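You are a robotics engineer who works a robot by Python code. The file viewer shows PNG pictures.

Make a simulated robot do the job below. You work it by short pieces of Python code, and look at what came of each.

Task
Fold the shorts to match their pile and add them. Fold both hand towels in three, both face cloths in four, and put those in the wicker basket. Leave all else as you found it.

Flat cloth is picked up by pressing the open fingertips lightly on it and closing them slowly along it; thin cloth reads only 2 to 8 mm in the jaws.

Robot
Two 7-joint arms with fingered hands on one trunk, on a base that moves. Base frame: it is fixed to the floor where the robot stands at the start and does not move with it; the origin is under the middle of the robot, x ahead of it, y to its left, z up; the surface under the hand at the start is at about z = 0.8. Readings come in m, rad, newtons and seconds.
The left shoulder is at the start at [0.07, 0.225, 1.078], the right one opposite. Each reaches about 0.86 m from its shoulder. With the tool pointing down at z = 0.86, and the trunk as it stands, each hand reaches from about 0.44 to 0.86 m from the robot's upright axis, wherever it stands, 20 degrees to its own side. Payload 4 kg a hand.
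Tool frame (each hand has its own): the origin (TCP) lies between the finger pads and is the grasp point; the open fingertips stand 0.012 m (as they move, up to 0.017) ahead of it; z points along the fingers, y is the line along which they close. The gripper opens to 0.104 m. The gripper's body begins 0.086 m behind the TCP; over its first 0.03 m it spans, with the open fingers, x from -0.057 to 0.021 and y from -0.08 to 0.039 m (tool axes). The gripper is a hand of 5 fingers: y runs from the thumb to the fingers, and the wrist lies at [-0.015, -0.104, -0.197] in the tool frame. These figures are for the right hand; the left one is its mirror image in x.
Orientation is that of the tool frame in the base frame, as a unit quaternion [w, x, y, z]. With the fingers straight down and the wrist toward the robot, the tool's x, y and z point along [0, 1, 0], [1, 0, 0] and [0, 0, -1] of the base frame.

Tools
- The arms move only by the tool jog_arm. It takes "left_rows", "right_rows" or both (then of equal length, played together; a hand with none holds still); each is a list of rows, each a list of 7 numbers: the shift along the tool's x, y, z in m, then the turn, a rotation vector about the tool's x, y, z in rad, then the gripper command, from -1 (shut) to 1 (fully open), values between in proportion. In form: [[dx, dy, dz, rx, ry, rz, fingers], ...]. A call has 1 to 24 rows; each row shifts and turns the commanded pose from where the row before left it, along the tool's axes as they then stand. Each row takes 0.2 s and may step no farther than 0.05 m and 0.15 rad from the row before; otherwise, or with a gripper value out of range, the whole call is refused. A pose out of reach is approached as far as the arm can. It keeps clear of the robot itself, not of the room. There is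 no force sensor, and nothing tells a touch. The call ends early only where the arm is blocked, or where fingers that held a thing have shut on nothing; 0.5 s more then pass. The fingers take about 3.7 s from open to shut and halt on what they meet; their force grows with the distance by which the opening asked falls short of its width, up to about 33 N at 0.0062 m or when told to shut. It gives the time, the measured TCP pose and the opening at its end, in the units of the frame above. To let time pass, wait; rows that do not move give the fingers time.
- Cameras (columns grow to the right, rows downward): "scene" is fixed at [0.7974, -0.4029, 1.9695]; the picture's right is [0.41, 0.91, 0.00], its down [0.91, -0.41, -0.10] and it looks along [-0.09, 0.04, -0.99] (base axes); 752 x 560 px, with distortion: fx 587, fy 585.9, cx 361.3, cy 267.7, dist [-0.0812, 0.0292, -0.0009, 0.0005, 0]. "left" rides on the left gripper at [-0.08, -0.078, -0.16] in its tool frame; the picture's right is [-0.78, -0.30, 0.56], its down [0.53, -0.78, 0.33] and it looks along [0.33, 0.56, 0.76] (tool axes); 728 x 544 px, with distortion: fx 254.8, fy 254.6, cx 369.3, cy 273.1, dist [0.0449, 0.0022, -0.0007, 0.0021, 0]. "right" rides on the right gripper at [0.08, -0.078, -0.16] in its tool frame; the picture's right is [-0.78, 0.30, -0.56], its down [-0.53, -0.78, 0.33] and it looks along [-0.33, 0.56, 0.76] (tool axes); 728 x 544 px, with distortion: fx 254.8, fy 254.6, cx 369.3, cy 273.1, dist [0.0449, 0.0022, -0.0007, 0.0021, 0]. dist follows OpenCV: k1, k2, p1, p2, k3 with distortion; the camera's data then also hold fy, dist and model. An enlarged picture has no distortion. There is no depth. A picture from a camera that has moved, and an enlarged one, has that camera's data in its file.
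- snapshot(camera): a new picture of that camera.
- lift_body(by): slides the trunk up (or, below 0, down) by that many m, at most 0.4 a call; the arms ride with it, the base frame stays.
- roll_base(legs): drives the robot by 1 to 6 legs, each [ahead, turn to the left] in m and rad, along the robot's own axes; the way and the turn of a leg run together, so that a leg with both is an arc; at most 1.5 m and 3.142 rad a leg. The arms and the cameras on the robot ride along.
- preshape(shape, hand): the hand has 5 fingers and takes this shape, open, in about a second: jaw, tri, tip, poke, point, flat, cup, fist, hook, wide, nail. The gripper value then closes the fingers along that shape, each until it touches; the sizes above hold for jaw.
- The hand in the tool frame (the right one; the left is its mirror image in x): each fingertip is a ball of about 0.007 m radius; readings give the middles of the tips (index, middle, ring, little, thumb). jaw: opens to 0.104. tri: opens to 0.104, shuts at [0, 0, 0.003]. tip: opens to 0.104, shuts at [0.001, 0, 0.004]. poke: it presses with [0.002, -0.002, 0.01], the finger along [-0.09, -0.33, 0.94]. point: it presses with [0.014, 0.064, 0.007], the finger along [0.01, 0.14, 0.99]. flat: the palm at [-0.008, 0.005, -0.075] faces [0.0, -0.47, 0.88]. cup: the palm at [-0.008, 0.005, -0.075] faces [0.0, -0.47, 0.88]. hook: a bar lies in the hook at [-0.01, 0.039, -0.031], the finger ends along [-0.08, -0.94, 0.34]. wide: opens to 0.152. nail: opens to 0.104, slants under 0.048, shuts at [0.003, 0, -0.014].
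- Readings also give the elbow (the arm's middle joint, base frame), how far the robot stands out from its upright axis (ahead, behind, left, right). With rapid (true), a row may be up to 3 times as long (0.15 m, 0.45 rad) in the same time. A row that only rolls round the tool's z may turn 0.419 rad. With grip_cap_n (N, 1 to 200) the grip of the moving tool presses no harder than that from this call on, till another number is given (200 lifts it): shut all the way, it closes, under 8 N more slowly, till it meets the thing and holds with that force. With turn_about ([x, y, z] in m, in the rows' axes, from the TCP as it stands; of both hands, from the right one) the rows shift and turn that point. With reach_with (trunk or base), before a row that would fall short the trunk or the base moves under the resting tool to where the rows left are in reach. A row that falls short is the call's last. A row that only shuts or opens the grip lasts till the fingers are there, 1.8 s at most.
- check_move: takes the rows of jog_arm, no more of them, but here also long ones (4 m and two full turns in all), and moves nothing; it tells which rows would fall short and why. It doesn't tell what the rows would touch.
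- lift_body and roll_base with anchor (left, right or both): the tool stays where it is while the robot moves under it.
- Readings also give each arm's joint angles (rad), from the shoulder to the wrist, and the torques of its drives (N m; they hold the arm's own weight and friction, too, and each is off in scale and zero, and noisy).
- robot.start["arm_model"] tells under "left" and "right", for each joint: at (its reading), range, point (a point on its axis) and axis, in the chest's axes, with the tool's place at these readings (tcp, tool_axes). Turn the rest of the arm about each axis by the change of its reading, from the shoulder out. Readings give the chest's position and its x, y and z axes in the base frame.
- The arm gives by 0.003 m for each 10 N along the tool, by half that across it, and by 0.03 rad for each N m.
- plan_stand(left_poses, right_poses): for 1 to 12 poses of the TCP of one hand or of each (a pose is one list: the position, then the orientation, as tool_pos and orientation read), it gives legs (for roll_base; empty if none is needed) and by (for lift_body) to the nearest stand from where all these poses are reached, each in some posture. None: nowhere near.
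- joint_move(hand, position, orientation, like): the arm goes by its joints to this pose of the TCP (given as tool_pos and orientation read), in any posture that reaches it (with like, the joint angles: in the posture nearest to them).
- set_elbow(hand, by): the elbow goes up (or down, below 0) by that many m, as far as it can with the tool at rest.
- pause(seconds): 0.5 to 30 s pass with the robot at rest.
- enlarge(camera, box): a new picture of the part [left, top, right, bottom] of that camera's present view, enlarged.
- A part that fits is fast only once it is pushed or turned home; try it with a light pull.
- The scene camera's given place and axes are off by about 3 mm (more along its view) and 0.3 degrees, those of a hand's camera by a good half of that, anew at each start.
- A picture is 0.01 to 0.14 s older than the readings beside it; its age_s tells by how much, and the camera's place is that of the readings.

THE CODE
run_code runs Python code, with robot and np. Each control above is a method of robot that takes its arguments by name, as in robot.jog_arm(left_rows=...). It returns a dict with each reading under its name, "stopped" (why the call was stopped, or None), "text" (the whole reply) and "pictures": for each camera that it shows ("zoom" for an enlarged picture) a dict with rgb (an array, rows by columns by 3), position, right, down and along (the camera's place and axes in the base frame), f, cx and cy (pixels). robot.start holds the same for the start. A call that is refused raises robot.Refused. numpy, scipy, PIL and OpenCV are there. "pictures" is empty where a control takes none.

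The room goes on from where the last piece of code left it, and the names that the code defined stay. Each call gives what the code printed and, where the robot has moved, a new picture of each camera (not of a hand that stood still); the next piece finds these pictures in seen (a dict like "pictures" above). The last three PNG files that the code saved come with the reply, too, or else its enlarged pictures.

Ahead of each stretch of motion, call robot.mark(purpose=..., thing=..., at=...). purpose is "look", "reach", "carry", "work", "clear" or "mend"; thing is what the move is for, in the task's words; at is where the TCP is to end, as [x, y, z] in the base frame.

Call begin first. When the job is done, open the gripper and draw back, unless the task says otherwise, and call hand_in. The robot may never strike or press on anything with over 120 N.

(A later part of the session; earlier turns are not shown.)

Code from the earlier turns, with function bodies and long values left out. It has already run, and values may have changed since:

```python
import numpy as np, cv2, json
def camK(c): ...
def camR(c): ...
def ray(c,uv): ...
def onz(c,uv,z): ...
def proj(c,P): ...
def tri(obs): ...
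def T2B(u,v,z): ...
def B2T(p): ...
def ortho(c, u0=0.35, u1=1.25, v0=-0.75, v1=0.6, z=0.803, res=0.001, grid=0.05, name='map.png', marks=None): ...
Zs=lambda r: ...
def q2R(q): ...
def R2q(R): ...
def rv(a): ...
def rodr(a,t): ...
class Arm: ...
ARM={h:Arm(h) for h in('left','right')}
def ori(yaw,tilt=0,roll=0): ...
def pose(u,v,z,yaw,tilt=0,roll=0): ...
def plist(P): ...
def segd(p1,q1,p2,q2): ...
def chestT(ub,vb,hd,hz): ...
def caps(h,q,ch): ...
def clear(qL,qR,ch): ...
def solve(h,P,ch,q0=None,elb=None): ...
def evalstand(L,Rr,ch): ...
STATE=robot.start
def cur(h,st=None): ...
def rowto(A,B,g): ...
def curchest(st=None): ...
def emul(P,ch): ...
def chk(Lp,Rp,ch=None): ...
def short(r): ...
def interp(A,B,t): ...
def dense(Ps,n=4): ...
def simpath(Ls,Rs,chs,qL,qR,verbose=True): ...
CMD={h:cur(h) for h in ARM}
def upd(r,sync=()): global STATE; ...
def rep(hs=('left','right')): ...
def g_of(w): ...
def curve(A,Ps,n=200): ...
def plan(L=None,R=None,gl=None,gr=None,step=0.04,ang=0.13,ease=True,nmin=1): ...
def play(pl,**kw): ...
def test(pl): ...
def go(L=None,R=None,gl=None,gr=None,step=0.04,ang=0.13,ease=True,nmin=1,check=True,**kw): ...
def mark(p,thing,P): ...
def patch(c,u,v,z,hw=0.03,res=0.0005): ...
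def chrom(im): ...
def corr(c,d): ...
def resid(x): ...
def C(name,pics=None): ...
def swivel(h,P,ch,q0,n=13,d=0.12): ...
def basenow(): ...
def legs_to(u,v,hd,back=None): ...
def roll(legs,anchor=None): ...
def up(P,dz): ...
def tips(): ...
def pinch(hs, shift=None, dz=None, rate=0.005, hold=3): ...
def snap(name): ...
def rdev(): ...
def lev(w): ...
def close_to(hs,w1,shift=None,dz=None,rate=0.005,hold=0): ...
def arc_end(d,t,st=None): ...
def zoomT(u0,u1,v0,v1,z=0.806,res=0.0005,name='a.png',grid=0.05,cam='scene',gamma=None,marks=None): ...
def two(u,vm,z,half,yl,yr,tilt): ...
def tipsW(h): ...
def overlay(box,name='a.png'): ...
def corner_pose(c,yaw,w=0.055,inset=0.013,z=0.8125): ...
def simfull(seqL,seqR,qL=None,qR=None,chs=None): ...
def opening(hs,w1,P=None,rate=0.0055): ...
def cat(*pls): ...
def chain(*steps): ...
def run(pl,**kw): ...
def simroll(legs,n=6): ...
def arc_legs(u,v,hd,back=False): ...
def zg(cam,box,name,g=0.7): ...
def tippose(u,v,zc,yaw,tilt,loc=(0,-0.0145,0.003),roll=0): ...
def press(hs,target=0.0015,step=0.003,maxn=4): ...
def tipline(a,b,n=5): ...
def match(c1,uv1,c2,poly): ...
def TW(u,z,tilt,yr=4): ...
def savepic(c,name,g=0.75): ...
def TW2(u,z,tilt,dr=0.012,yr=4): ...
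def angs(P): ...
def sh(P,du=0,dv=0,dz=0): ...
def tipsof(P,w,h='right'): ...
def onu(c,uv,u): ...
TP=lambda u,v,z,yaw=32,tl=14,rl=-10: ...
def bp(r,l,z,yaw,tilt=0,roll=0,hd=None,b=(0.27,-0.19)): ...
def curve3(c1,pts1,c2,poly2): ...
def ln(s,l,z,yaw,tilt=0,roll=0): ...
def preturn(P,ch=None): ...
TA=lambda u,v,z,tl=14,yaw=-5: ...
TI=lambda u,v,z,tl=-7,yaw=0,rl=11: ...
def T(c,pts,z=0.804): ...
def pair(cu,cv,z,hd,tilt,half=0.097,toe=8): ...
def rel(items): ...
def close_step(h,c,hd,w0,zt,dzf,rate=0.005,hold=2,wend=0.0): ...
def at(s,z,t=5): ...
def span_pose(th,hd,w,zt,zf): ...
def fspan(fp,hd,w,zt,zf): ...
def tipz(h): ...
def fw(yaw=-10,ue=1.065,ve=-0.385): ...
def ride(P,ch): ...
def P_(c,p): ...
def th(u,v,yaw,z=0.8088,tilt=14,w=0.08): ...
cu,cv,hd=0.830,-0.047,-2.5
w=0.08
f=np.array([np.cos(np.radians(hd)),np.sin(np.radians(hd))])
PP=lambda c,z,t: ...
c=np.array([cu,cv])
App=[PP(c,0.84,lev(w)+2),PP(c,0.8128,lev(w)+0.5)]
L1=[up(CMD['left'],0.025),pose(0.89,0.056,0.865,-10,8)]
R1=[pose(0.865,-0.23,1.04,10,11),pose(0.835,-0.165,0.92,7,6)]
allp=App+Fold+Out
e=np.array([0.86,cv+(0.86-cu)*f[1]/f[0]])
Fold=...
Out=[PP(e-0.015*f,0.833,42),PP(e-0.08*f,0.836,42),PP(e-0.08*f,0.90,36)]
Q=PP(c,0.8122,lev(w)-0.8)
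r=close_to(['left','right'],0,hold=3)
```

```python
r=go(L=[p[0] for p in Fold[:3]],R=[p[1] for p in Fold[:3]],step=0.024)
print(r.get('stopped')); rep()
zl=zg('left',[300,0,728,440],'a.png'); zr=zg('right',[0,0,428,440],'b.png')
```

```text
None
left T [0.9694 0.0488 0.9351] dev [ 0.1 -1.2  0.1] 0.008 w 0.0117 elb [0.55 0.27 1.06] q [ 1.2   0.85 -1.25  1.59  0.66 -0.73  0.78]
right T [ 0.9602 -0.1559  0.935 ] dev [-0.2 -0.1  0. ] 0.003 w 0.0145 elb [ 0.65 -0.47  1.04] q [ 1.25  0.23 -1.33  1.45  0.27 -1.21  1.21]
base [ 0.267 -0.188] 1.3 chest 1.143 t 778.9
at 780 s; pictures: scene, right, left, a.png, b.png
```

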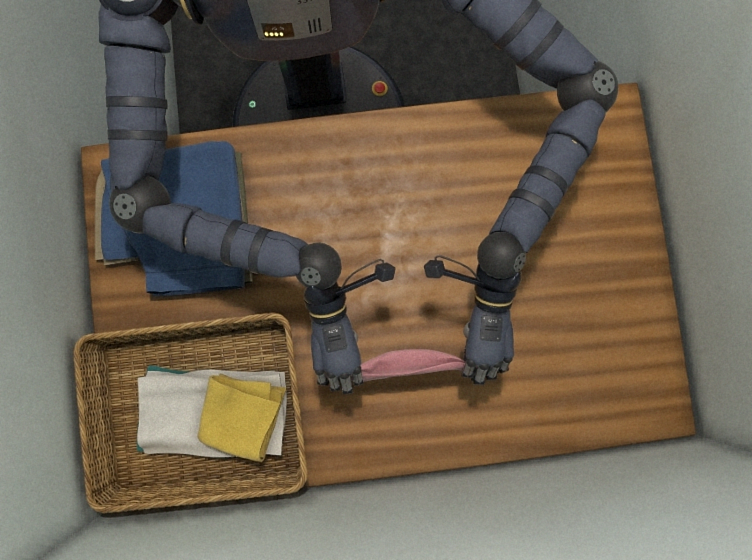

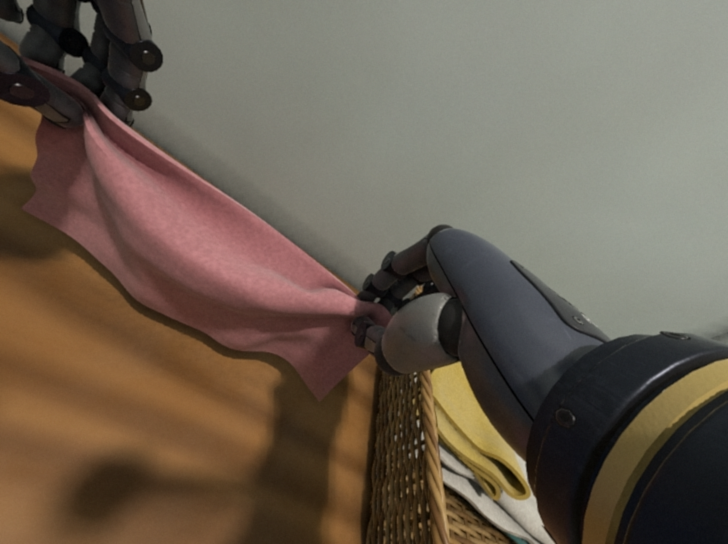

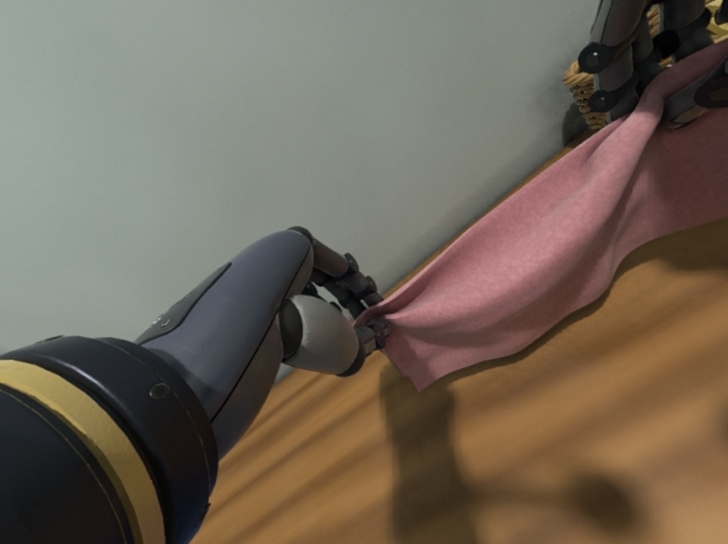

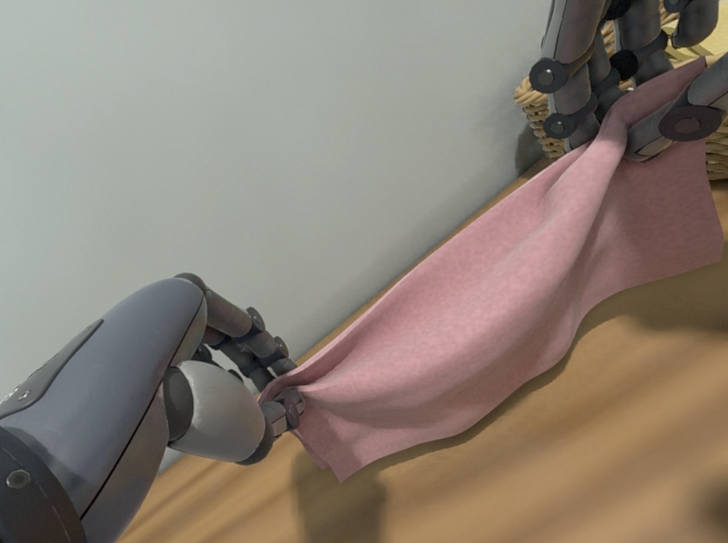

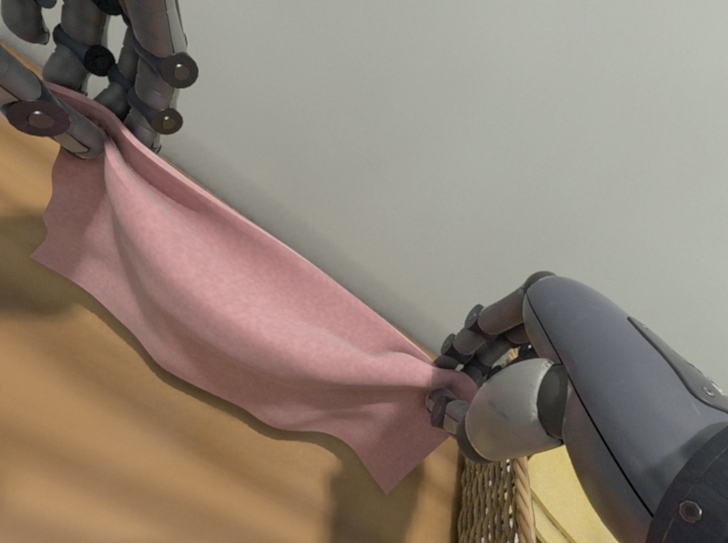

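```python
for nm,a,b in [('NL',(341,482),(30,257)),('NR',(723,264),(386,494))]:
    p,e_=tri([(zl,a),(zr,b)]); print(nm,B2T(p).round(3),e_)
print(curve3(zl,[(400,448),(460,435),(500,403),(555,365),(585,318),(640,288)],zr,[(30,257),(80,285),(130,325),(160,362),(220,397),(275,427),(330,435),(386,494)]))
zs=zoomT(0.85,1.08,-0.25,0.15,z=0.87,res=0.0004,name='c.png',gamma=0.7)
zl3=zg('left',[350,300,470,410],'a.png',0.6)
zr3=zg('right',[0,30,160,240],'b.png',0.6)
```

```text
NL [0.972 0.077 0.831] [0.0009, 0.0009]
NR [ 0.949 -0.182  0.835] [0.0024, 0.0024]
[([0.961, 0.023, 0.842], 0.0, [109.0, 309.0]), ([0.955, -0.014, 0.829], 0.0016, [160.0, 362.0]), ([0.916, -0.034, 0.893], 0.0, [158.0, 360.0]), ([0.89, -0.047, 0.938], 0.0, [152.0, 353.0]), ([0.967, -0.121, 0.834], 0.0, [322.0, 434.0]), ([0.918, -0.106, 0.902], 0.0, [312.0, 432.0])]
at 781 s; pictures: c.png, a.png, b.png
```

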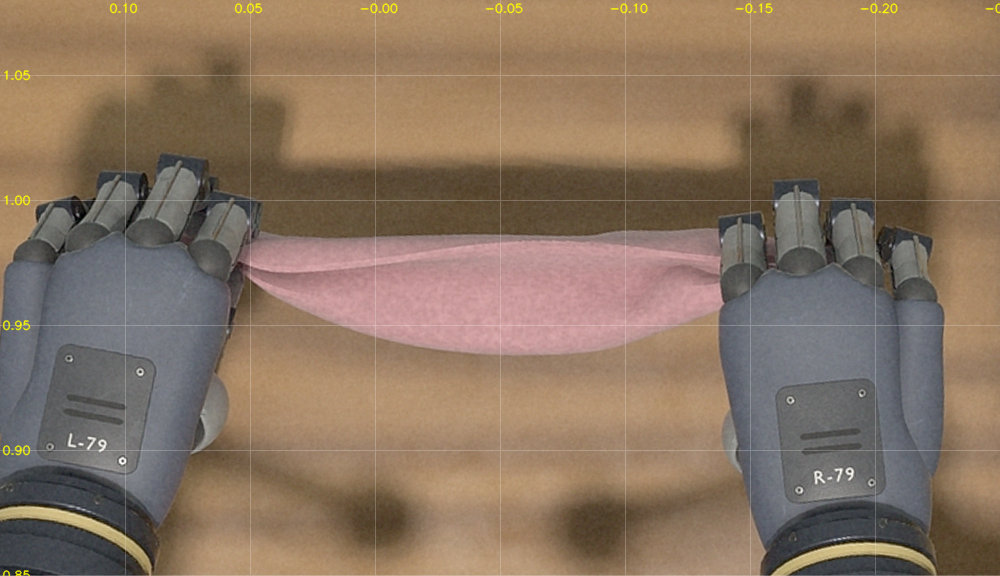

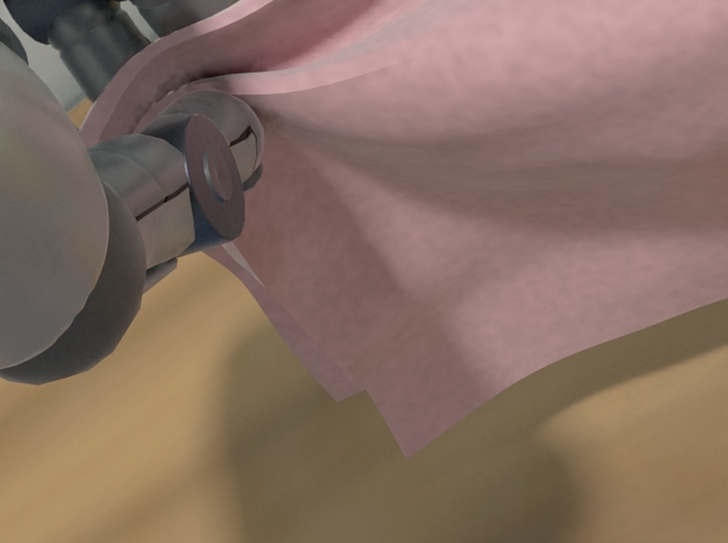

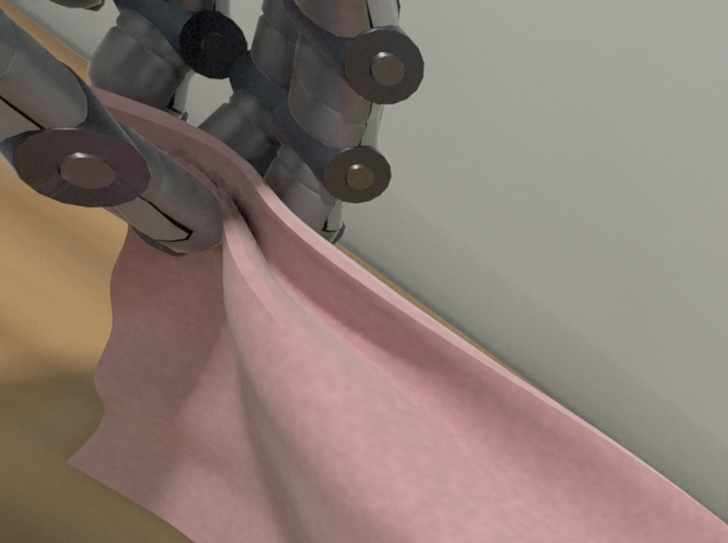

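```python
r=go(L=[p[0] for p in Fold[3:]],R=[p[1] for p in Fold[3:]],step=0.02)
print(r.get('stopped')); rep()
zs=zoomT(0.75,1.05,-0.25,0.15,z=0.81,res=0.0004,name='c.png',gamma=0.7)
zl=zg('left',[300,0,728,440],'a.png'); zr=zg('right',[0,0,428,440],'b.png')
```

```text
None
left T [0.8644 0.0538 0.8338] dev [-0.  -0.8  0.8] 0.005 w 0.0117 elb [0.42 0.3  0.96] q [ 0.42  0.95 -0.86  1.89 -0.47 -0.54  1.48]
right T [ 0.8548 -0.1506  0.8335] dev [-0.7  0.6  0.5] 0.004 w 0.014 elb [ 0.6  -0.49  0.95] q [ 0.93  0.31 -1.56  1.73 -0.46 -1.35  1.62]
base [ 0.267 -0.188] 1.3 chest 1.141 t 783.0
at 783 s; pictures: scene, right, left, c.png, a.png, b.png
```

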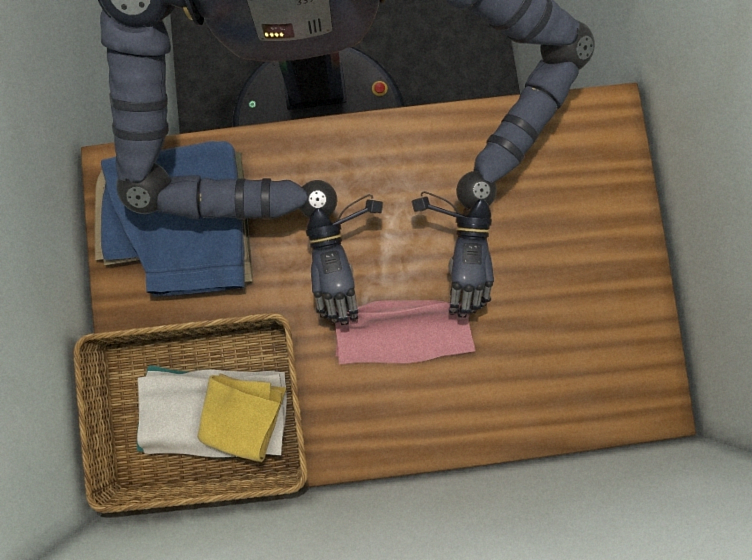

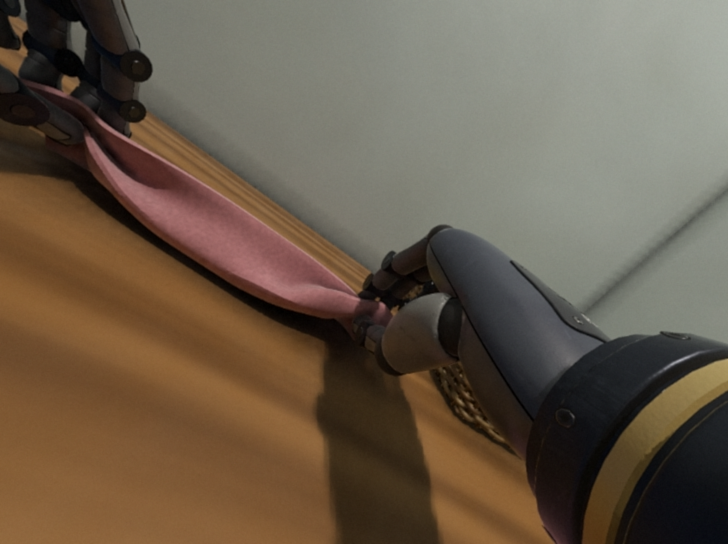

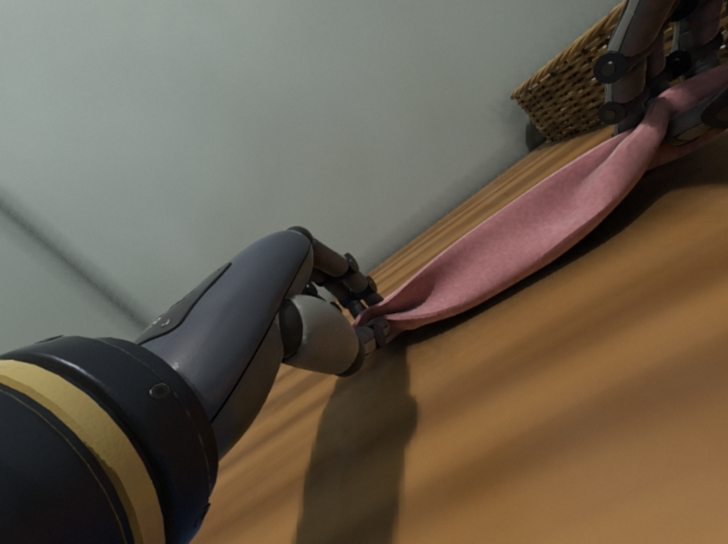

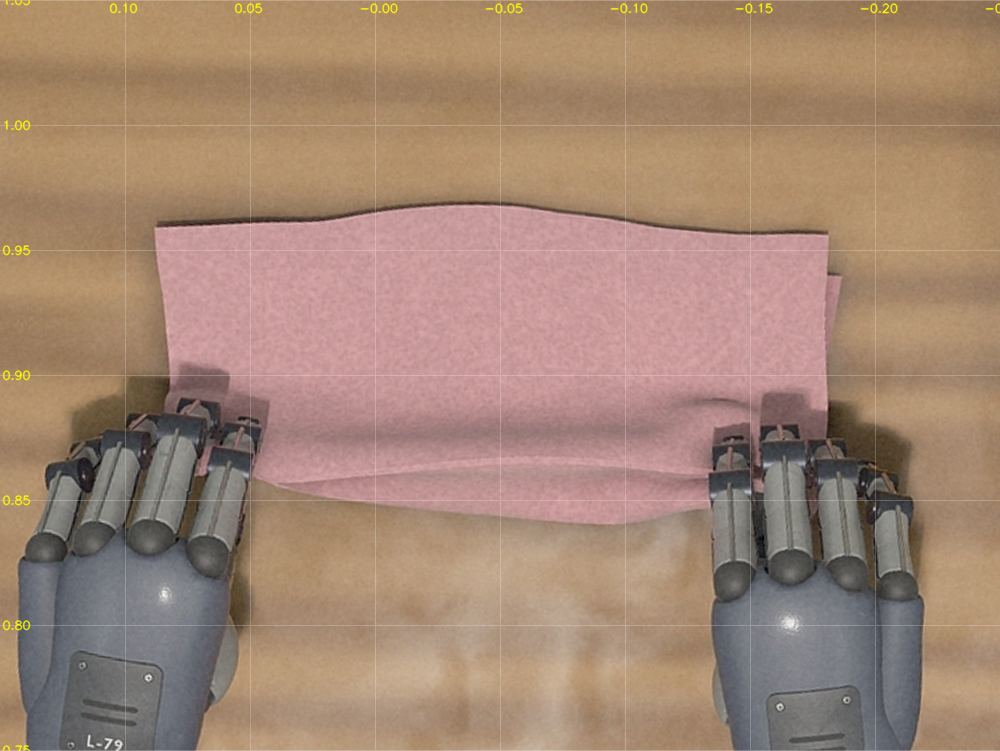

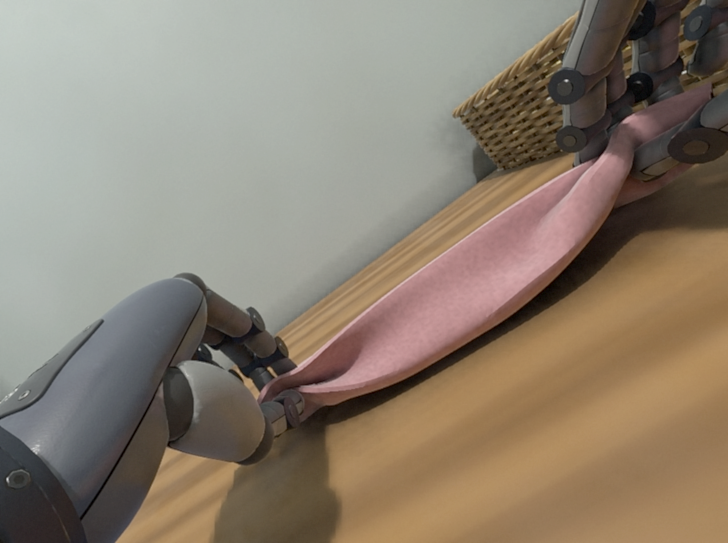

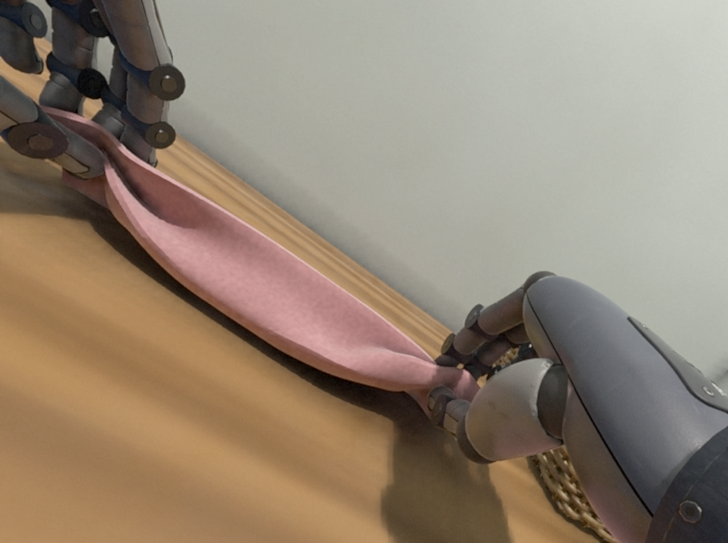

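```python
robot.mark(purpose='clear',thing='pink face cloth',at=[float(x) for x in Out[-1][0][0]])
r=play(opening(['left','right'],0.04,{'left':Out[0][0],'right':Out[0][1]}))
print(r.get('stopped'))
if not r.get('stopped'):
    r=go(L=[Out[1][0]],R=[Out[1][1]],step=0.02)
rep()
zs=zoomT(0.75,1.05,-0.25,0.15,z=0.808,res=0.0004,name='c.png',gamma=0.7)
```

```text
None
left T [0.7851 0.0578 0.8375] dev [ 0.6 -0.3  1.5] 0.004 w 0.0398 elb [0.37 0.32 0.98] q [ 0.16  1.09 -0.76  2.13 -0.62 -0.63  1.61]
right T [ 0.7752 -0.1474  0.8366] dev [-0.3  0.3  0.6] 0.006 w 0.0389 elb [ 0.58 -0.49  0.93] q [ 0.86  0.32 -1.64  1.93 -0.55 -1.57  1.59]
base [ 0.267 -0.188] 1.3 chest 1.142 t 786.2
at 786 s; pictures: scene, right, left, c.png
```

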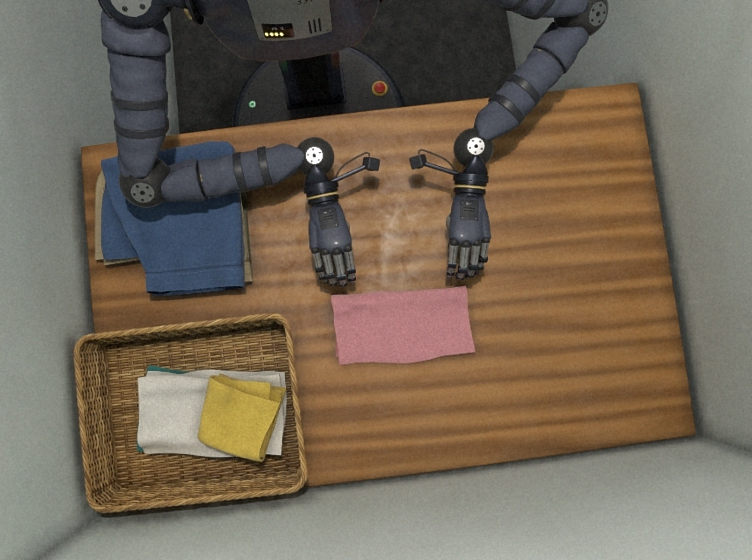

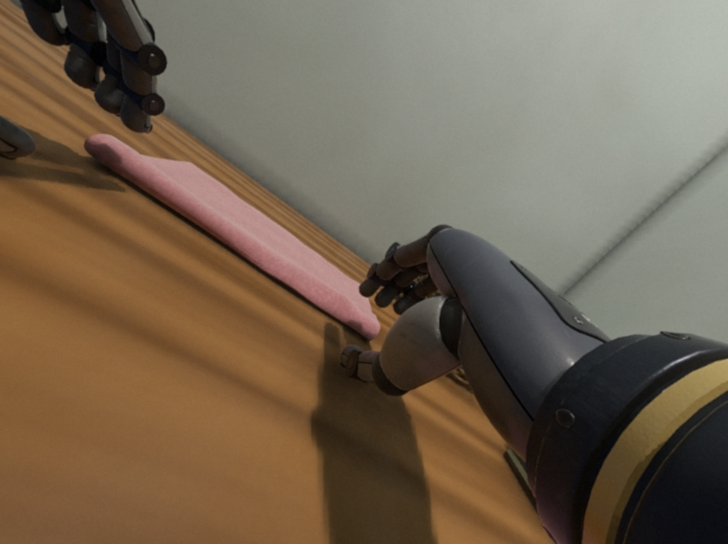

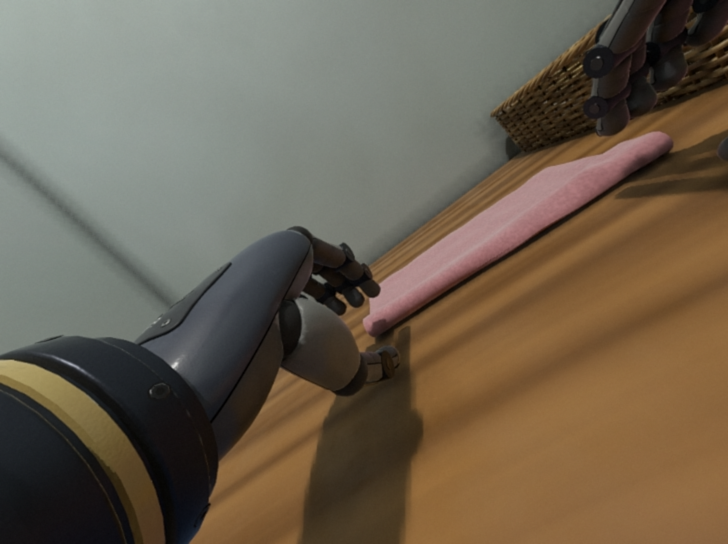

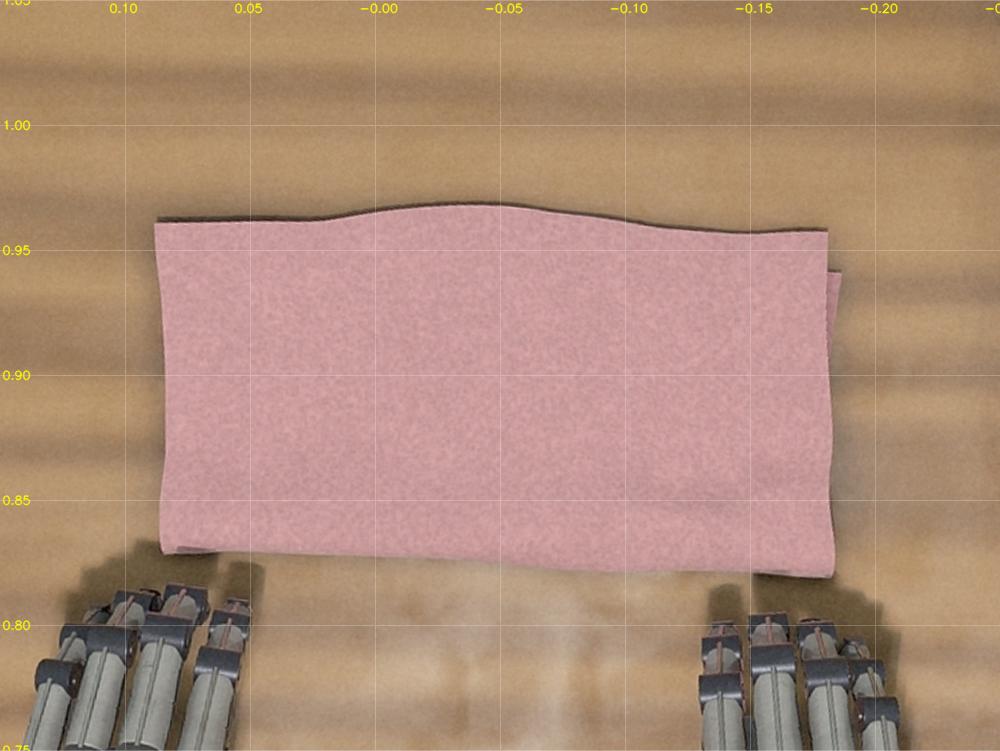

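```python
w=0.07; cP=(0.889,-0.048); yP=89
Rp=[pose(0.785,-0.147,0.885,10,36),pose(0.84,-0.12,0.905,48,16),pose(cP[0],cP[1]-0.01,0.865,84,3),pose(cP[0],cP[1],0.835,yP,lev(w)-0.3)]
Lp=[pose(0.79,0.075,0.89,-12,36),pose(0.81,0.14,0.95,-18,28),pose(0.82,0.19,0.985,-22,22),pose(0.82,0.20,0.99,-22,21)]
qa,qb=simfull(Lp,Rp)
def fwR(yaw=-8,ue=1.045,ve=-0.535):
    a=np.radians(yaw);d=np.array([np.cos(a),np.sin(a)]);e=np.array([ue,ve])
    S=[(-0.138,1.0,3),(-0.125,0.955,2),(-0.082,0.937,2),(-0.033,0.92,6),(-0.011,0.897,10),(0,0.876,12)]
    return [pose(*(e+s*d),z,yaw,t) for s,z,t in S]
Rc=[pose(*cP,0.8166,yP,3),pose(cP[0],cP[1]-0.02,0.93,85,5),pose(0.90,-0.15,1.03,55,8),pose(0.91,-0.32,1.055,20,8),pose(0.91,-0.47,1.045,-2,5)]+fwR()
print()
_=simpath([Lp[-1]]*len(Rc),Rc,[curchest()]*len(Rc),qa,qb)
```

```text
0 err 0.0 arm/wall/body [0.04 0.13 0.15] eL [0.37 0.32 0.98] eR [ 0.58 -0.49  0.93] [ 0.2  1.1 -0.8  2.1 -0.6 -0.6  1.6] [ 0.9  0.3 -1.6  1.9 -0.5 -1.6  1.6]
1 err 0.0 arm/wall/body [0.05 0.11 0.15] eL [0.38 0.35 1.04] eR [ 0.6  -0.51  0.96] [ 0.4  1.3 -0.8  2.2 -0.2 -0.6  1.4] [ 1.   0.4 -1.5  2.1 -0.3 -1.5  1.5]
2 err 0.0 arm/wall/body [0.11 0.09 0.2 ] eL [0.37 0.37 1.11] eR [ 0.64 -0.54  1.09] [ 0.8  1.5 -1.   2.1  0.8 -0.4  0.7] [ 1.4  0.5 -1.6  1.7  0.8 -0.7  0.7]
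3 err 0.0 arm/wall/body [0.2  0.09 0.26] eL [0.37 0.37 1.12] eR [ 0.67 -0.39  1.09] [ 1.   1.5 -1.   1.9  1.5 -0.6  0. ] [ 1.4  0.  -1.5  0.8  1.9 -0.9 -0.8]
4 err 0.0 arm/wall/body [0.2  0.09 0.24] eL [0.37 0.37 1.12] eR [ 0.66 -0.34  1.08] [ 1.   1.5 -1.   1.9  1.6 -0.6 -0. ] [ 1.4 -0.1 -1.5  0.6  2.  -1.  -1. ]

0 err 0.0 arm/wall/body [0.21 0.09 0.24] eL [0.37 0.37 1.12] eR [ 0.66 -0.34  1.06] [ 1.   1.5 -1.   1.9  1.6 -0.6 -0. ] [ 1.3 -0.1 -1.5  0.5  2.  -1.  -1.1]
1 err 0.0 arm/wall/body [0.2  0.09 0.25] eL [0.37 0.37 1.12] eR [ 0.67 -0.41  1.12] [ 1.   1.5 -1.   1.9  1.6 -0.6 -0. ] [ 1.5  0.1 -1.5  0.9  2.  -1.  -0.8]
2 err 0.0 arm/wall/body [0.23 0.09 0.29] eL [0.37 0.37 1.12] eR [ 0.65 -0.51  1.2 ] [ 1.   1.5 -1.   1.9  1.6 -0.6 -0. ] [ 1.8  0.4 -1.7  1.4  1.7 -0.8  0. ]
3 err 0.0 arm/wall/body [0.34 0.03 0.32] eL [0.37 0.37 1.12] eR [ 0.59 -0.61  1.24] [ 1.   1.5 -1.   1.9  1.6 -0.6 -0. ] [ 2.   0.7 -1.9  1.7  1.4 -0.9  0.7]
4 err 0.0 arm/wall/body [ 0.34 -0.02  0.33] eL [0.37 0.37 1.12] eR [ 0.54 -0.66  1.23] [ 1.   1.5 -1.   1.9  1.6 -0.6 -0. ] [ 2.   0.9 -1.9  1.7  1.3 -1.   0.9]
5 err 0.0 arm/wall/body [ 0.34 -0.03  0.34] eL [0.37 0.37 1.12] eR [ 0.53 -0.68  1.21] [ 1.   1.5 -1.   1.9  1.6 -0.6 -0. ] [ 2.   1.  -2.   1.6  1.2 -1.   0.9]
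6 err 0.0 arm/wall/body [ 0.34 -0.03  0.34] eL [0.37 0.37 1.12] eR [ 0.54 -0.67  1.2 ] [ 1.   1.5 -1.   1.9  1.6 -0.6 -0. ] [ 1.9  1.  -2.   1.6  1.2 -0.9  0.9]
7 err 0.0 arm/wall/body [ 0.34 -0.02  0.34] eL [0.37 0.37 1.12] eR [ 0.57 -0.64  1.19] [ 1.   1.5 -1.   1.9  1.6 -0.6 -0. ] [ 1.8  0.9 -2.   1.4  1.3 -0.8  0.8]
8 err 0.0 arm/wall/body [0.34 0.   0.34] eL [0.37 0.37 1.12] eR [ 0.6  -0.62  1.17] [ 1.   1.5 -1.   1.9  1.6 -0.6 -0. ] [ 1.7  0.8 -2.   1.1  1.3 -0.7  0.8]
9 err 0.0 arm/wall/body [0.34 0.03 0.34] eL [0.37 0.37 1.12] eR [ 0.61 -0.61  1.16] [ 1.   1.5 -1.   1.9  1.6 -0.6 -0. ] [ 1.7  0.7 -2.   1.1  1.2 -0.6  0.9]
10 err 0.0 arm/wall/body [0.34 0.04 0.34] eL [0.37 0.37 1.12] eR [ 0.61 -0.6   1.14] [ 1.   1.5 -1.   1.9  1.6 -0.6 -0. ] [ 1.6  0.7 -2.   1.   1.1 -0.5  0.9]
at 786 s; pictures: none, as the robot has not moved
```

```python
print(ARM['right'].rng.round(2).tolist())
ch=curchest()
qs={}
q=qb
for i,P in enumerate(Rc):
    for t in (0.5,1):
        q,_,_=solve('right',interp(Rc[max(i-1,0)],P,t),ch,q)
    qs[i]=q
for i in (0,3,5,6,10):
    print('pose',i,B2T(Rc[i][0]).round(3))
    for k,q,el,m in swivel('right',Rc[i],ch,qs[i],n=26,d=0.14):
        if k<=0 and k%3==0: print('  ',k,q.round(2),el.round(3),round(m,2))
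```

```text
[[-1.15, 2.97], [-0.4, 2.57], [-2.57, 2.57], [0.03, 2.51], [-2.86, 2.86], [-2.01, 2.01], [-3.0, 3.0]]
pose 0 [ 0.889 -0.048  0.817]
   -24 [ 1.15 -0.58  0.81  0.54 -0.27 -1.4  -1.45] [ 0.601 -0.235  1.037] -0.18
   -21 [ 1.09 -0.52  0.51  0.54 -0.   -1.41 -1.37] [ 0.604 -0.248  1.024] -0.12
   -18 [ 1.06 -0.45  0.21  0.54  0.27 -1.4  -1.29] [ 0.608 -0.264  1.013] -0.05
   -15 [ 1.06 -0.38 -0.09  0.54  0.54 -1.36 -1.21] [ 0.615 -0.282  1.009] 0.03
   -12 [ 1.08 -0.3  -0.38  0.54  0.82 -1.31 -1.15] [ 0.623 -0.3    1.009] 0.1
   -9 [ 1.12 -0.23 -0.67  0.54  1.11 -1.24 -1.1 ] [ 0.633 -0.317  1.016] 0.17
   -6 [ 1.18 -0.17 -0.95  0.54  1.39 -1.16 -1.07] [ 0.641 -0.331  1.028] 0.23
   -3 [ 1.25 -0.14 -1.23  0.54  1.68 -1.08 -1.06] [ 0.649 -0.34   1.045] 0.26
   0 [ 1.32 -0.12 -1.51  0.54  1.98 -1.   -1.09] [ 0.655 -0.344  1.063] 0.28
   0 [ 1.32 -0.12 -1.51  0.54  1.98 -1.   -1.09] [ 0.655 -0.344  1.063] 0.28
pose 3 [ 0.91  -0.32   1.055]
   -24 [ 0.98 -0.19  0.12  1.66  0.01 -1.88 -0.31] [ 0.621 -0.343  0.979] 0.12
   -21 [ 0.98 -0.   -0.07  1.66  0.25 -1.86 -0.1 ] [ 0.626 -0.403  0.974] 0.15
   -18 [ 1.01  0.19 -0.26  1.66  0.48 -1.78  0.1 ] [ 0.628 -0.463  0.986] 0.23
   -15 [ 1.09  0.38 -0.48  1.66  0.69 -1.66  0.28] [ 0.626 -0.518  1.013] 0.34
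   -12 [ 1.21  0.54 -0.72  1.66  0.87 -1.52  0.43] [ 0.621 -0.563  1.053] 0.49
   -9 [ 1.37  0.66 -0.99  1.66  1.02 -1.36  0.54] [ 0.614 -0.593  1.099] 0.64
   -6 [ 1.57  0.73 -1.28  1.66  1.15 -1.21  0.63] [ 0.605 -0.61   1.147] 0.8
   -3 [ 1.78  0.75 -1.58  1.66  1.26 -1.05  0.69] [ 0.595 -0.616  1.195] 0.85
   0 [ 1.99  0.73 -1.88  1.66  1.38 -0.89  0.74] [ 0.585 -0.61   1.243] 0.69
   0 [ 1.99  0.73 -1.88  1.66  1.38 -0.89  0.74] [ 0.585 -0.61   1.243] 0.69
pose 5 [ 0.908 -0.516  1.   ]
   -24 [ 0.87  0.19  0.16  1.64  0.06 -1.83 -0.05] [ 0.603 -0.471  0.949] 0.17
   -21 [ 0.86  0.39 -0.03  1.64  0.29 -1.8   0.16] [ 0.589 -0.529  0.957] 0.21
   -18 [ 0.89  0.58 -0.24  1.64  0.51 -1.72  0.36] [ 0.574 -0.583  0.982] 0.29
   -15 [ 0.98  0.76 -0.49  1.64  0.7  -1.6   0.52] [ 0.56  -0.626  1.019] 0.41
   -12 [ 1.12  0.9  -0.76  1.64  0.86 -1.47  0.65] [ 0.549 -0.656  1.061] 0.53
   -9 [ 1.32  0.99 -1.07  1.64  0.98 -1.35  0.74] [ 0.54  -0.672  1.102] 0.66
   -6 [ 1.54  1.03 -1.38  1.64  1.07 -1.24  0.82] [ 0.534 -0.679  1.14 ] 0.77
   -3 [ 1.77  1.03 -1.69  1.64  1.16 -1.13  0.88] [ 0.53  -0.68   1.176] 0.87
   0 [ 2.    1.   -2.01  1.64  1.25 -1.    0.93] [ 0.527 -0.675  1.214] 0.56
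   0 [ 2.    1.   -2.01  1.64  1.25 -1.    0.93] [ 0.527 -0.675  1.214] 0.56
pose 6 [ 0.921 -0.518  0.955]
   -24 [ 0.81  0.17  0.18  1.58  0.04 -1.72 -0.07] [ 0.592 -0.465  0.933] 0.28
   -21 [ 0.8   0.37 -0.03  1.58  0.27 -1.69  0.14] [ 0.578 -0.524  0.94 ] 0.32
   -18 [ 0.83  0.56 -0.25  1.58  0.48 -1.62  0.34] [ 0.566 -0.577  0.965] 0.39
   -15 [ 0.91  0.74 -0.5   1.58  0.67 -1.51  0.5 ] [ 0.555 -0.621  1.002] 0.5
   -12 [ 1.06  0.87 -0.78  1.58  0.82 -1.39  0.64] [ 0.548 -0.65   1.044] 0.62
   -9 [ 1.25  0.96 -1.09  1.58  0.94 -1.27  0.74] [ 0.544 -0.666  1.086] 0.74
   -6 [ 1.46  1.   -1.4   1.58  1.04 -1.16  0.82] [ 0.542 -0.673  1.125] 0.85
   -3 [ 1.69  1.   -1.72  1.58  1.12 -1.04  0.89] [ 0.541 -0.674  1.162] 0.85
   0 [ 1.91  0.96 -2.03  1.58  1.22 -0.92  0.95] [ 0.542 -0.667  1.201] 0.53
   0 [ 1.91  0.96 -2.03  1.58  1.22 -0.92  0.95] [ 0.542 -0.667  1.201] 0.53
pose 10 [ 1.045 -0.535  0.876]
   -24 [ 0.96  0.02  0.46  1.01 -0.16 -1.06 -0.28] [ 0.622 -0.421  0.967] 0.42
   -21 [ 0.91  0.17  0.17  1.01  0.04 -1.07 -0.09] [ 0.611 -0.463  0.958] 0.57
   -18 [ 0.91  0.32 -0.11  1.01  0.23 -1.05  0.09] [ 0.603 -0.506  0.963] 0.72
   -15 [ 0.95  0.46 -0.41  1.01  0.42 -1.    0.26] [ 0.598 -0.545  0.982] 0.86
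   -12 [ 1.03  0.58 -0.72  1.01  0.59 -0.93  0.42] [ 0.596 -0.575  1.009] 0.97
   -9 [ 1.16  0.66 -1.04  1.01  0.74 -0.85  0.56] [ 0.597 -0.595  1.042] 0.97
   -6 [ 1.3   0.71 -1.36  1.01  0.88 -0.75  0.69] [ 0.601 -0.605  1.076] 0.97
   -3 [ 1.46  0.71 -1.69  1.01  1.02 -0.65  0.8 ] [ 0.607 -0.606  1.111] 0.87
   0 [ 1.61  0.68 -2.02  1.01  1.15 -0.53  0.91] [ 0.614 -0.598  1.145] 0.54
   0 [ 1.61  0.68 -2.02  1.01  1.15 -0.53  0.91] [ 0.614 -0.598  1.145] 0.54
at 786 s; pictures: none, as the robot has not moved
```

```python
Rc=[pose(*cP,0.8166,yP,3),pose(cP[0],cP[1]-0.02,0.93,85,5),pose(0.90,-0.15,1.03,55,8),pose(0.915,-0.32,1.055,15,8),pose(0.91,-0.46,1.045,-12,5)]+fwR(-16,1.043,-0.533)
sw=swivel('right',Rc[0],ch,qs[0],n=26,d=0.14)
for kk in (-8,-11):
    q0=[x for x in sw if x[0]==kk][0][1]
    _=simpath([Lp[-1]]*len(Rc),Rc,[ch]*len(Rc),qa,q0);print()
zl=zg('left',[560,0,728,200],'a.png'); zr=zg('right',[480,420,620,544],'b.png')
```

```text
0 err 0.0 arm/wall/body [0.21 0.09 0.22] eL [0.37 0.37 1.12] eR [ 0.64 -0.32  1.02] [ 1.   1.5 -1.   1.9  1.6 -0.6 -0. ] [ 1.1 -0.2 -0.8  0.5  1.2 -1.2 -1.1]
1 err 0.0 arm/wall/body [0.2  0.09 0.22] eL [0.37 0.37 1.12] eR [ 0.65 -0.36  1.03] [ 1.   1.5 -1.   1.9  1.6 -0.6 -0. ] [ 1.2 -0.1 -0.7  0.9  1.2 -1.4 -0.8]
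2 err 0.0 arm/wall/body [0.23 0.09 0.25] eL [0.37 0.37 1.12] eR [ 0.65 -0.44  1.03] [ 1.   1.5 -1.   1.9  1.6 -0.6 -0. ] [ 1.2  0.2 -0.7  1.4  1.  -1.4 -0.1]
3 err 0.0 arm/wall/body [0.34 0.09 0.28] eL [0.37 0.37 1.12] eR [ 0.63 -0.53  1.03] [ 1.   1.5 -1.   1.9  1.6 -0.6 -0. ] [ 1.1  0.4 -0.6  1.7  0.7 -1.6  0.4]
4 err 0.0 arm/wall/body [0.34 0.05 0.31] eL [0.37 0.37 1.12] eR [ 0.6  -0.59  1.03] [ 1.   1.5 -1.   1.9  1.6 -0.6 -0. ] [ 1.1  0.6 -0.5  1.7  0.6 -1.8  0.6]
5 err 0.0 arm/wall/body [0.34 0.04 0.31] eL [0.37 0.37 1.12] eR [ 0.58 -0.6   1.01] [ 1.   1.5 -1.   1.9  1.6 -0.6 -0. ] [ 1.   0.7 -0.5  1.7  0.6 -1.7  0.7]
6 err 0.0 arm/wall/body [0.34 0.04 0.31] eL [0.37 0.37 1.12] eR [ 0.57 -0.6   1.  ] [ 1.   1.5 -1.   1.9  1.6 -0.6 -0. ] [ 0.9  0.7 -0.5  1.6  0.5 -1.6  0.7]
7 err 0.0 arm/wall/body [0.34 0.04 0.31] eL [0.37 0.37 1.12] eR [ 0.59 -0.59  1.  ] [ 1.   1.5 -1.   1.9  1.6 -0.6 -0. ] [ 1.   0.6 -0.6  1.4  0.5 -1.5  0.6]
8 err 0.0 arm/wall/body [0.34 0.06 0.3 ] eL [0.37 0.37 1.12] eR [ 0.6  -0.57  1.01] [ 1.   1.5 -1.   1.9  1.6 -0.6 -0. ] [ 1.   0.5 -0.6  1.2  0.5 -1.3  0.5]
9 err 0.0 arm/wall/body [0.34 0.07 0.3 ] eL [0.37 0.37 1.12] eR [ 0.6  -0.56  1.  ] [ 1.   1.5 -1.   1.9  1.6 -0.6 -0. ] [ 1.   0.5 -0.6  1.1  0.4 -1.1  0.5]
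10 err 0.0 arm/wall/body [0.34 0.08 0.3 ] eL [0.37 0.37 1.12] eR [ 0.6  -0.56  0.99] [ 1.   1.5 -1.   1.9  1.6 -0.6 -0. ] [ 1.   0.5 -0.6  1.   0.4 -1.   0.6]

0 err 0.0 arm/wall/body [0.21 0.09 0.21] eL [0.37 0.37 1.12] eR [ 0.63 -0.31  1.01] [ 1.   1.5 -1.   1.9  1.6 -0.6 -0. ] [ 1.1 -0.3 -0.5  0.5  0.9 -1.3 -1.1]
1 err 0.0 arm/wall/body [0.2  0.09 0.21] eL [0.37 0.37 1.12] eR [ 0.64 -0.33  1.02] [ 1.   1.5 -1.   1.9  1.6 -0.6 -0. ] [ 1.1 -0.2 -0.4  0.9  0.9 -1.5 -0.9]
2 err 0.0 arm/wall/body [0.23 0.09 0.22] eL [0.37 0.37 1.12] eR [ 0.64 -0.38  1.  ] [ 1.   1.5 -1.   1.9  1.6 -0.6 -0. ] [ 1.1 -0.  -0.4  1.4  0.7 -1.6 -0.3]
3 err 0.0 arm/wall/body [0.34 0.09 0.24] eL [0.37 0.37 1.12] eR [ 0.63 -0.46  0.99] [ 1.   1.5 -1.   1.9  1.6 -0.6 -0. ] [ 1.   0.2 -0.3  1.7  0.4 -1.8  0.2]
4 err 0.0 arm/wall/body [0.34 0.09 0.27] eL [0.37 0.37 1.12] eR [ 0.61 -0.51  0.98] [ 1.   1.5 -1.   1.9  1.6 -0.6 -0. ] [ 1.   0.3 -0.2  1.7  0.2 -1.9  0.4]
5 err 0.0 arm/wall/body [0.34 0.09 0.27] eL [0.37 0.37 1.12] eR [ 0.59 -0.53  0.96] [ 1.   1.5 -1.   1.9  1.6 -0.6 -0. ] [ 0.9  0.4 -0.2  1.7  0.2 -1.8  0.4]
6 err 0.0 arm/wall/body [0.34 0.09 0.26] eL [0.37 0.37 1.12] eR [ 0.58 -0.53  0.95] [ 1.   1.5 -1.   1.9  1.6 -0.6 -0. ] [ 0.8  0.4 -0.2  1.6  0.2 -1.7  0.4]
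7 err 0.0 arm/wall/body [0.34 0.09 0.26] eL [0.37 0.37 1.12] eR [ 0.59 -0.52  0.96] [ 1.   1.5 -1.   1.9  1.6 -0.6 -0. ] [ 0.9  0.4 -0.2  1.4  0.2 -1.6  0.3]
8 err 0.0 arm/wall/body [0.34 0.09 0.27] eL [0.37 0.37 1.12] eR [ 0.61 -0.51  0.97] [ 1.   1.5 -1.   1.9  1.6 -0.6 -0. ] [ 0.9  0.3 -0.2  1.2  0.2 -1.4  0.3]
9 err 0.0 arm/wall/body [0.34 0.09 0.27] eL [0.37 0.37 1.12] eR [ 0.6  -0.51  0.97] [ 1.   1.5 -1.   1.9  1.6 -0.6 -0. ] [ 0.9  0.3 -0.2  1.1  0.1 -1.2  0.3]
10 err 0.0 arm/wall/body [0.34 0.09 0.27] eL [0.37 0.37 1.12] eR [ 0.6  -0.51  0.96] [ 1.   1.5 -1.   1.9  1.6 -0.6 -0. ] [ 0.9  0.3 -0.2  1.   0.1 -1.1  0.3]
at 786 s; pictures: a.png, b.png
```

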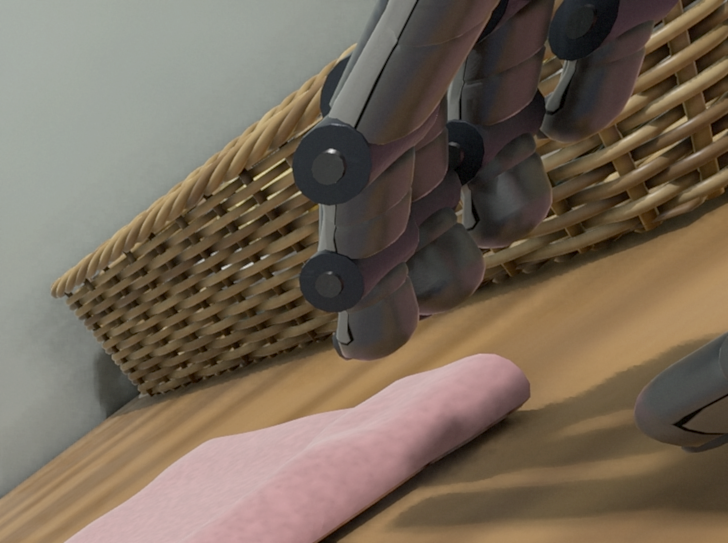

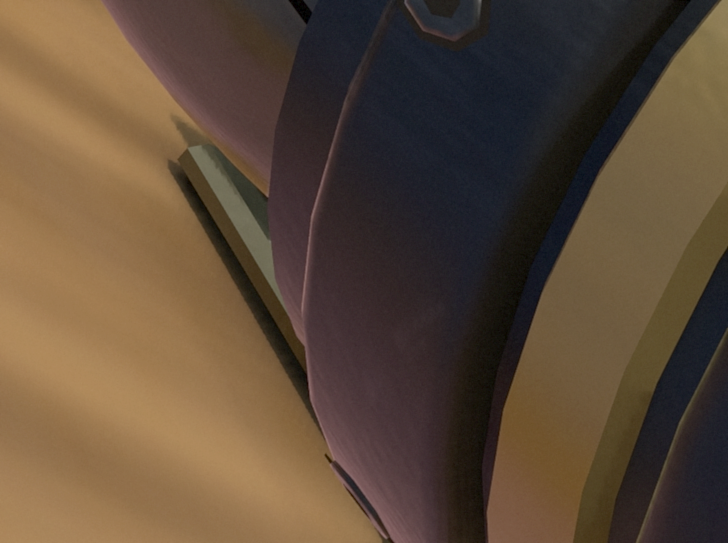

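```python
Lp=[pose(0.80,0.066,0.88,-12,38),pose(0.86,0.11,0.925,-16,28),pose(0.89,0.15,0.95,-20,20),pose(0.895,0.16,0.955,-21,18)]
qa,qb=simfull(Lp,Rp)
print(test(plan(L=Lp,R=Rp)))
```

```text
0 err 0.0 arm/wall/body [0.04 0.13 0.15] eL [0.37 0.32 0.98] eR [ 0.58 -0.49  0.93] [ 0.2  1.1 -0.8  2.1 -0.6 -0.6  1.6] [ 0.9  0.3 -1.6  1.9 -0.5 -1.6  1.6]
1 err 0.0 arm/wall/body [0.05 0.12 0.15] eL [0.39 0.34 1.02] eR [ 0.6  -0.51  0.96] [ 0.4  1.2 -0.8  2.2 -0.3 -0.6  1.4] [ 1.   0.4 -1.5  2.1 -0.3 -1.5  1.5]
2 err 0.0 arm/wall/body [0.1 0.1 0.2] eL [0.43 0.35 1.07] eR [ 0.64 -0.54  1.09] [ 0.9  1.2 -1.1  2.   0.6 -0.5  0.8] [ 1.4  0.5 -1.6  1.7  0.8 -0.7  0.7]
3 err 0.0 arm/wall/body [0.14 0.11 0.26] eL [0.45 0.34 1.1 ] eR [ 0.67 -0.39  1.09] [ 1.2  1.2 -1.2  1.7  1.3 -0.6  0.2] [ 1.4  0.  -1.5  0.8  1.9 -0.9 -0.8]
4 err 0.0 arm/wall/body [0.14 0.12 0.24] eL [0.46 0.34 1.1 ] eR [ 0.66 -0.34  1.08] [ 1.2  1.2 -1.2  1.7  1.4 -0.7  0.1] [ 1.4 -0.1 -1.5  0.6  2.  -1.  -1. ]
[]
at 786 s; pictures: scene
```

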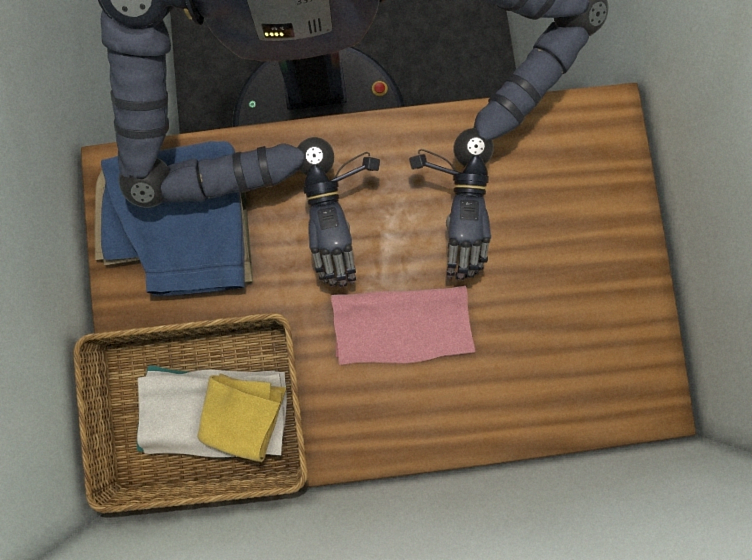

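```python
mark('reach','pink face cloth',pose(*cP,0.8168,yP,0))
r=go(L=Lp,R=Rp,gl=[g_of(0.05),g_of(0.06),g_of(0.07),g_of(0.07)],gr=[g_of(0.05),g_of(0.062),g_of(w),g_of(w)],step=0.03,ang=0.13)
print(r.get('stopped')); rep(); print(tipz('right'))
for k,q,el,m in swivel('right',cur('right'),curchest(),STATE['right_joint angles'],n=14,d=0.14):
    if k<=0: print('  ',k,q.round(2),el.round(3),round(m,2))
print(STATE['right_elbow'])
zs=zoomT(0.75,1.05,-0.25,0.15,z=0.808,res=0.0004,name='c.png',gamma=0.7)
```

```text
None
left T [0.8955 0.1596 0.9559] dev [ 0.5 -0.4  0.9] 0.002 w 0.0683 elb [0.46 0.34 1.1 ] q [ 1.21  1.19 -1.2   1.65  1.38 -0.65  0.07]
right T [ 0.8889 -0.0479  0.8357] dev [-0.1  0.1  0.7] 0.008 w 0.0683 elb [ 0.65 -0.34  1.07] q [ 1.34 -0.14 -1.44  0.55  1.88 -1.05 -1.03]
base [ 0.267 -0.188] 1.3 chest 1.142 t 790.0
[[0.8838, -0.0059, 0.8322], [0.9018, -0.0061, 0.8335], [0.9183, -0.0066, 0.8369], [0.8884, -0.091, 0.8321]]
   -13 [ 1.08 -0.35 -0.22  0.58  0.64 -1.39 -1.13] [ 0.62  -0.288  1.013] 0.05
   -12 [ 1.08 -0.32 -0.32  0.58  0.73 -1.37 -1.11] [ 0.623 -0.294  1.014] 0.08
   -11 [ 1.1  -0.29 -0.41  0.58  0.83 -1.35 -1.09] [ 0.626 -0.301  1.015] 0.11
   -10 [ 1.11 -0.27 -0.51  0.58  0.92 -1.33 -1.07] [ 0.629 -0.307  1.017] 0.13
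   -9 [ 1.12 -0.24 -0.6   0.58  1.01 -1.3  -1.05] [ 0.633 -0.313  1.02 ] 0.16
   -8 [ 1.14 -0.22 -0.7   0.58  1.11 -1.27 -1.03] [ 0.636 -0.319  1.024] 0.18
   -7 [ 1.16 -0.2  -0.79  0.58  1.2  -1.25 -1.02] [ 0.639 -0.324  1.028] 0.2
   -6 [ 1.18 -0.18 -0.89  0.58  1.3  -1.22 -1.01] [ 0.642 -0.329  1.032] 0.22
   -5 [ 1.21 -0.17 -0.98  0.58  1.39 -1.19 -1.  ] [ 0.645 -0.334  1.038] 0.24
   -4 [ 1.23 -0.15 -1.08  0.58  1.49 -1.16 -1.  ] [ 0.648 -0.337  1.043] 0.25
   -3 [ 1.26 -0.14 -1.17  0.58  1.58 -1.13 -1.  ] [ 0.651 -0.34   1.05 ] 0.26
   -2 [ 1.28 -0.13 -1.26  0.58  1.68 -1.1  -1.  ] [ 0.653 -0.343  1.056] 0.27
   -1 [ 1.31 -0.12 -1.35  0.58  1.78 -1.07 -1.  ] [ 0.655 -0.345  1.063] 0.28
   0 [ 1.34 -0.12 -1.44  0.58  1.87 -1.04 -1.01] [ 0.657 -0.346  1.069] 0.28
   0 [ 1.34 -0.12 -1.44  0.58  1.87 -1.04 -1.01] [ 0.657 -0.346  1.069] 0.28
[0.515, -0.53, 1.07]
at 790 s; pictures: scene, right, left, c.png
```

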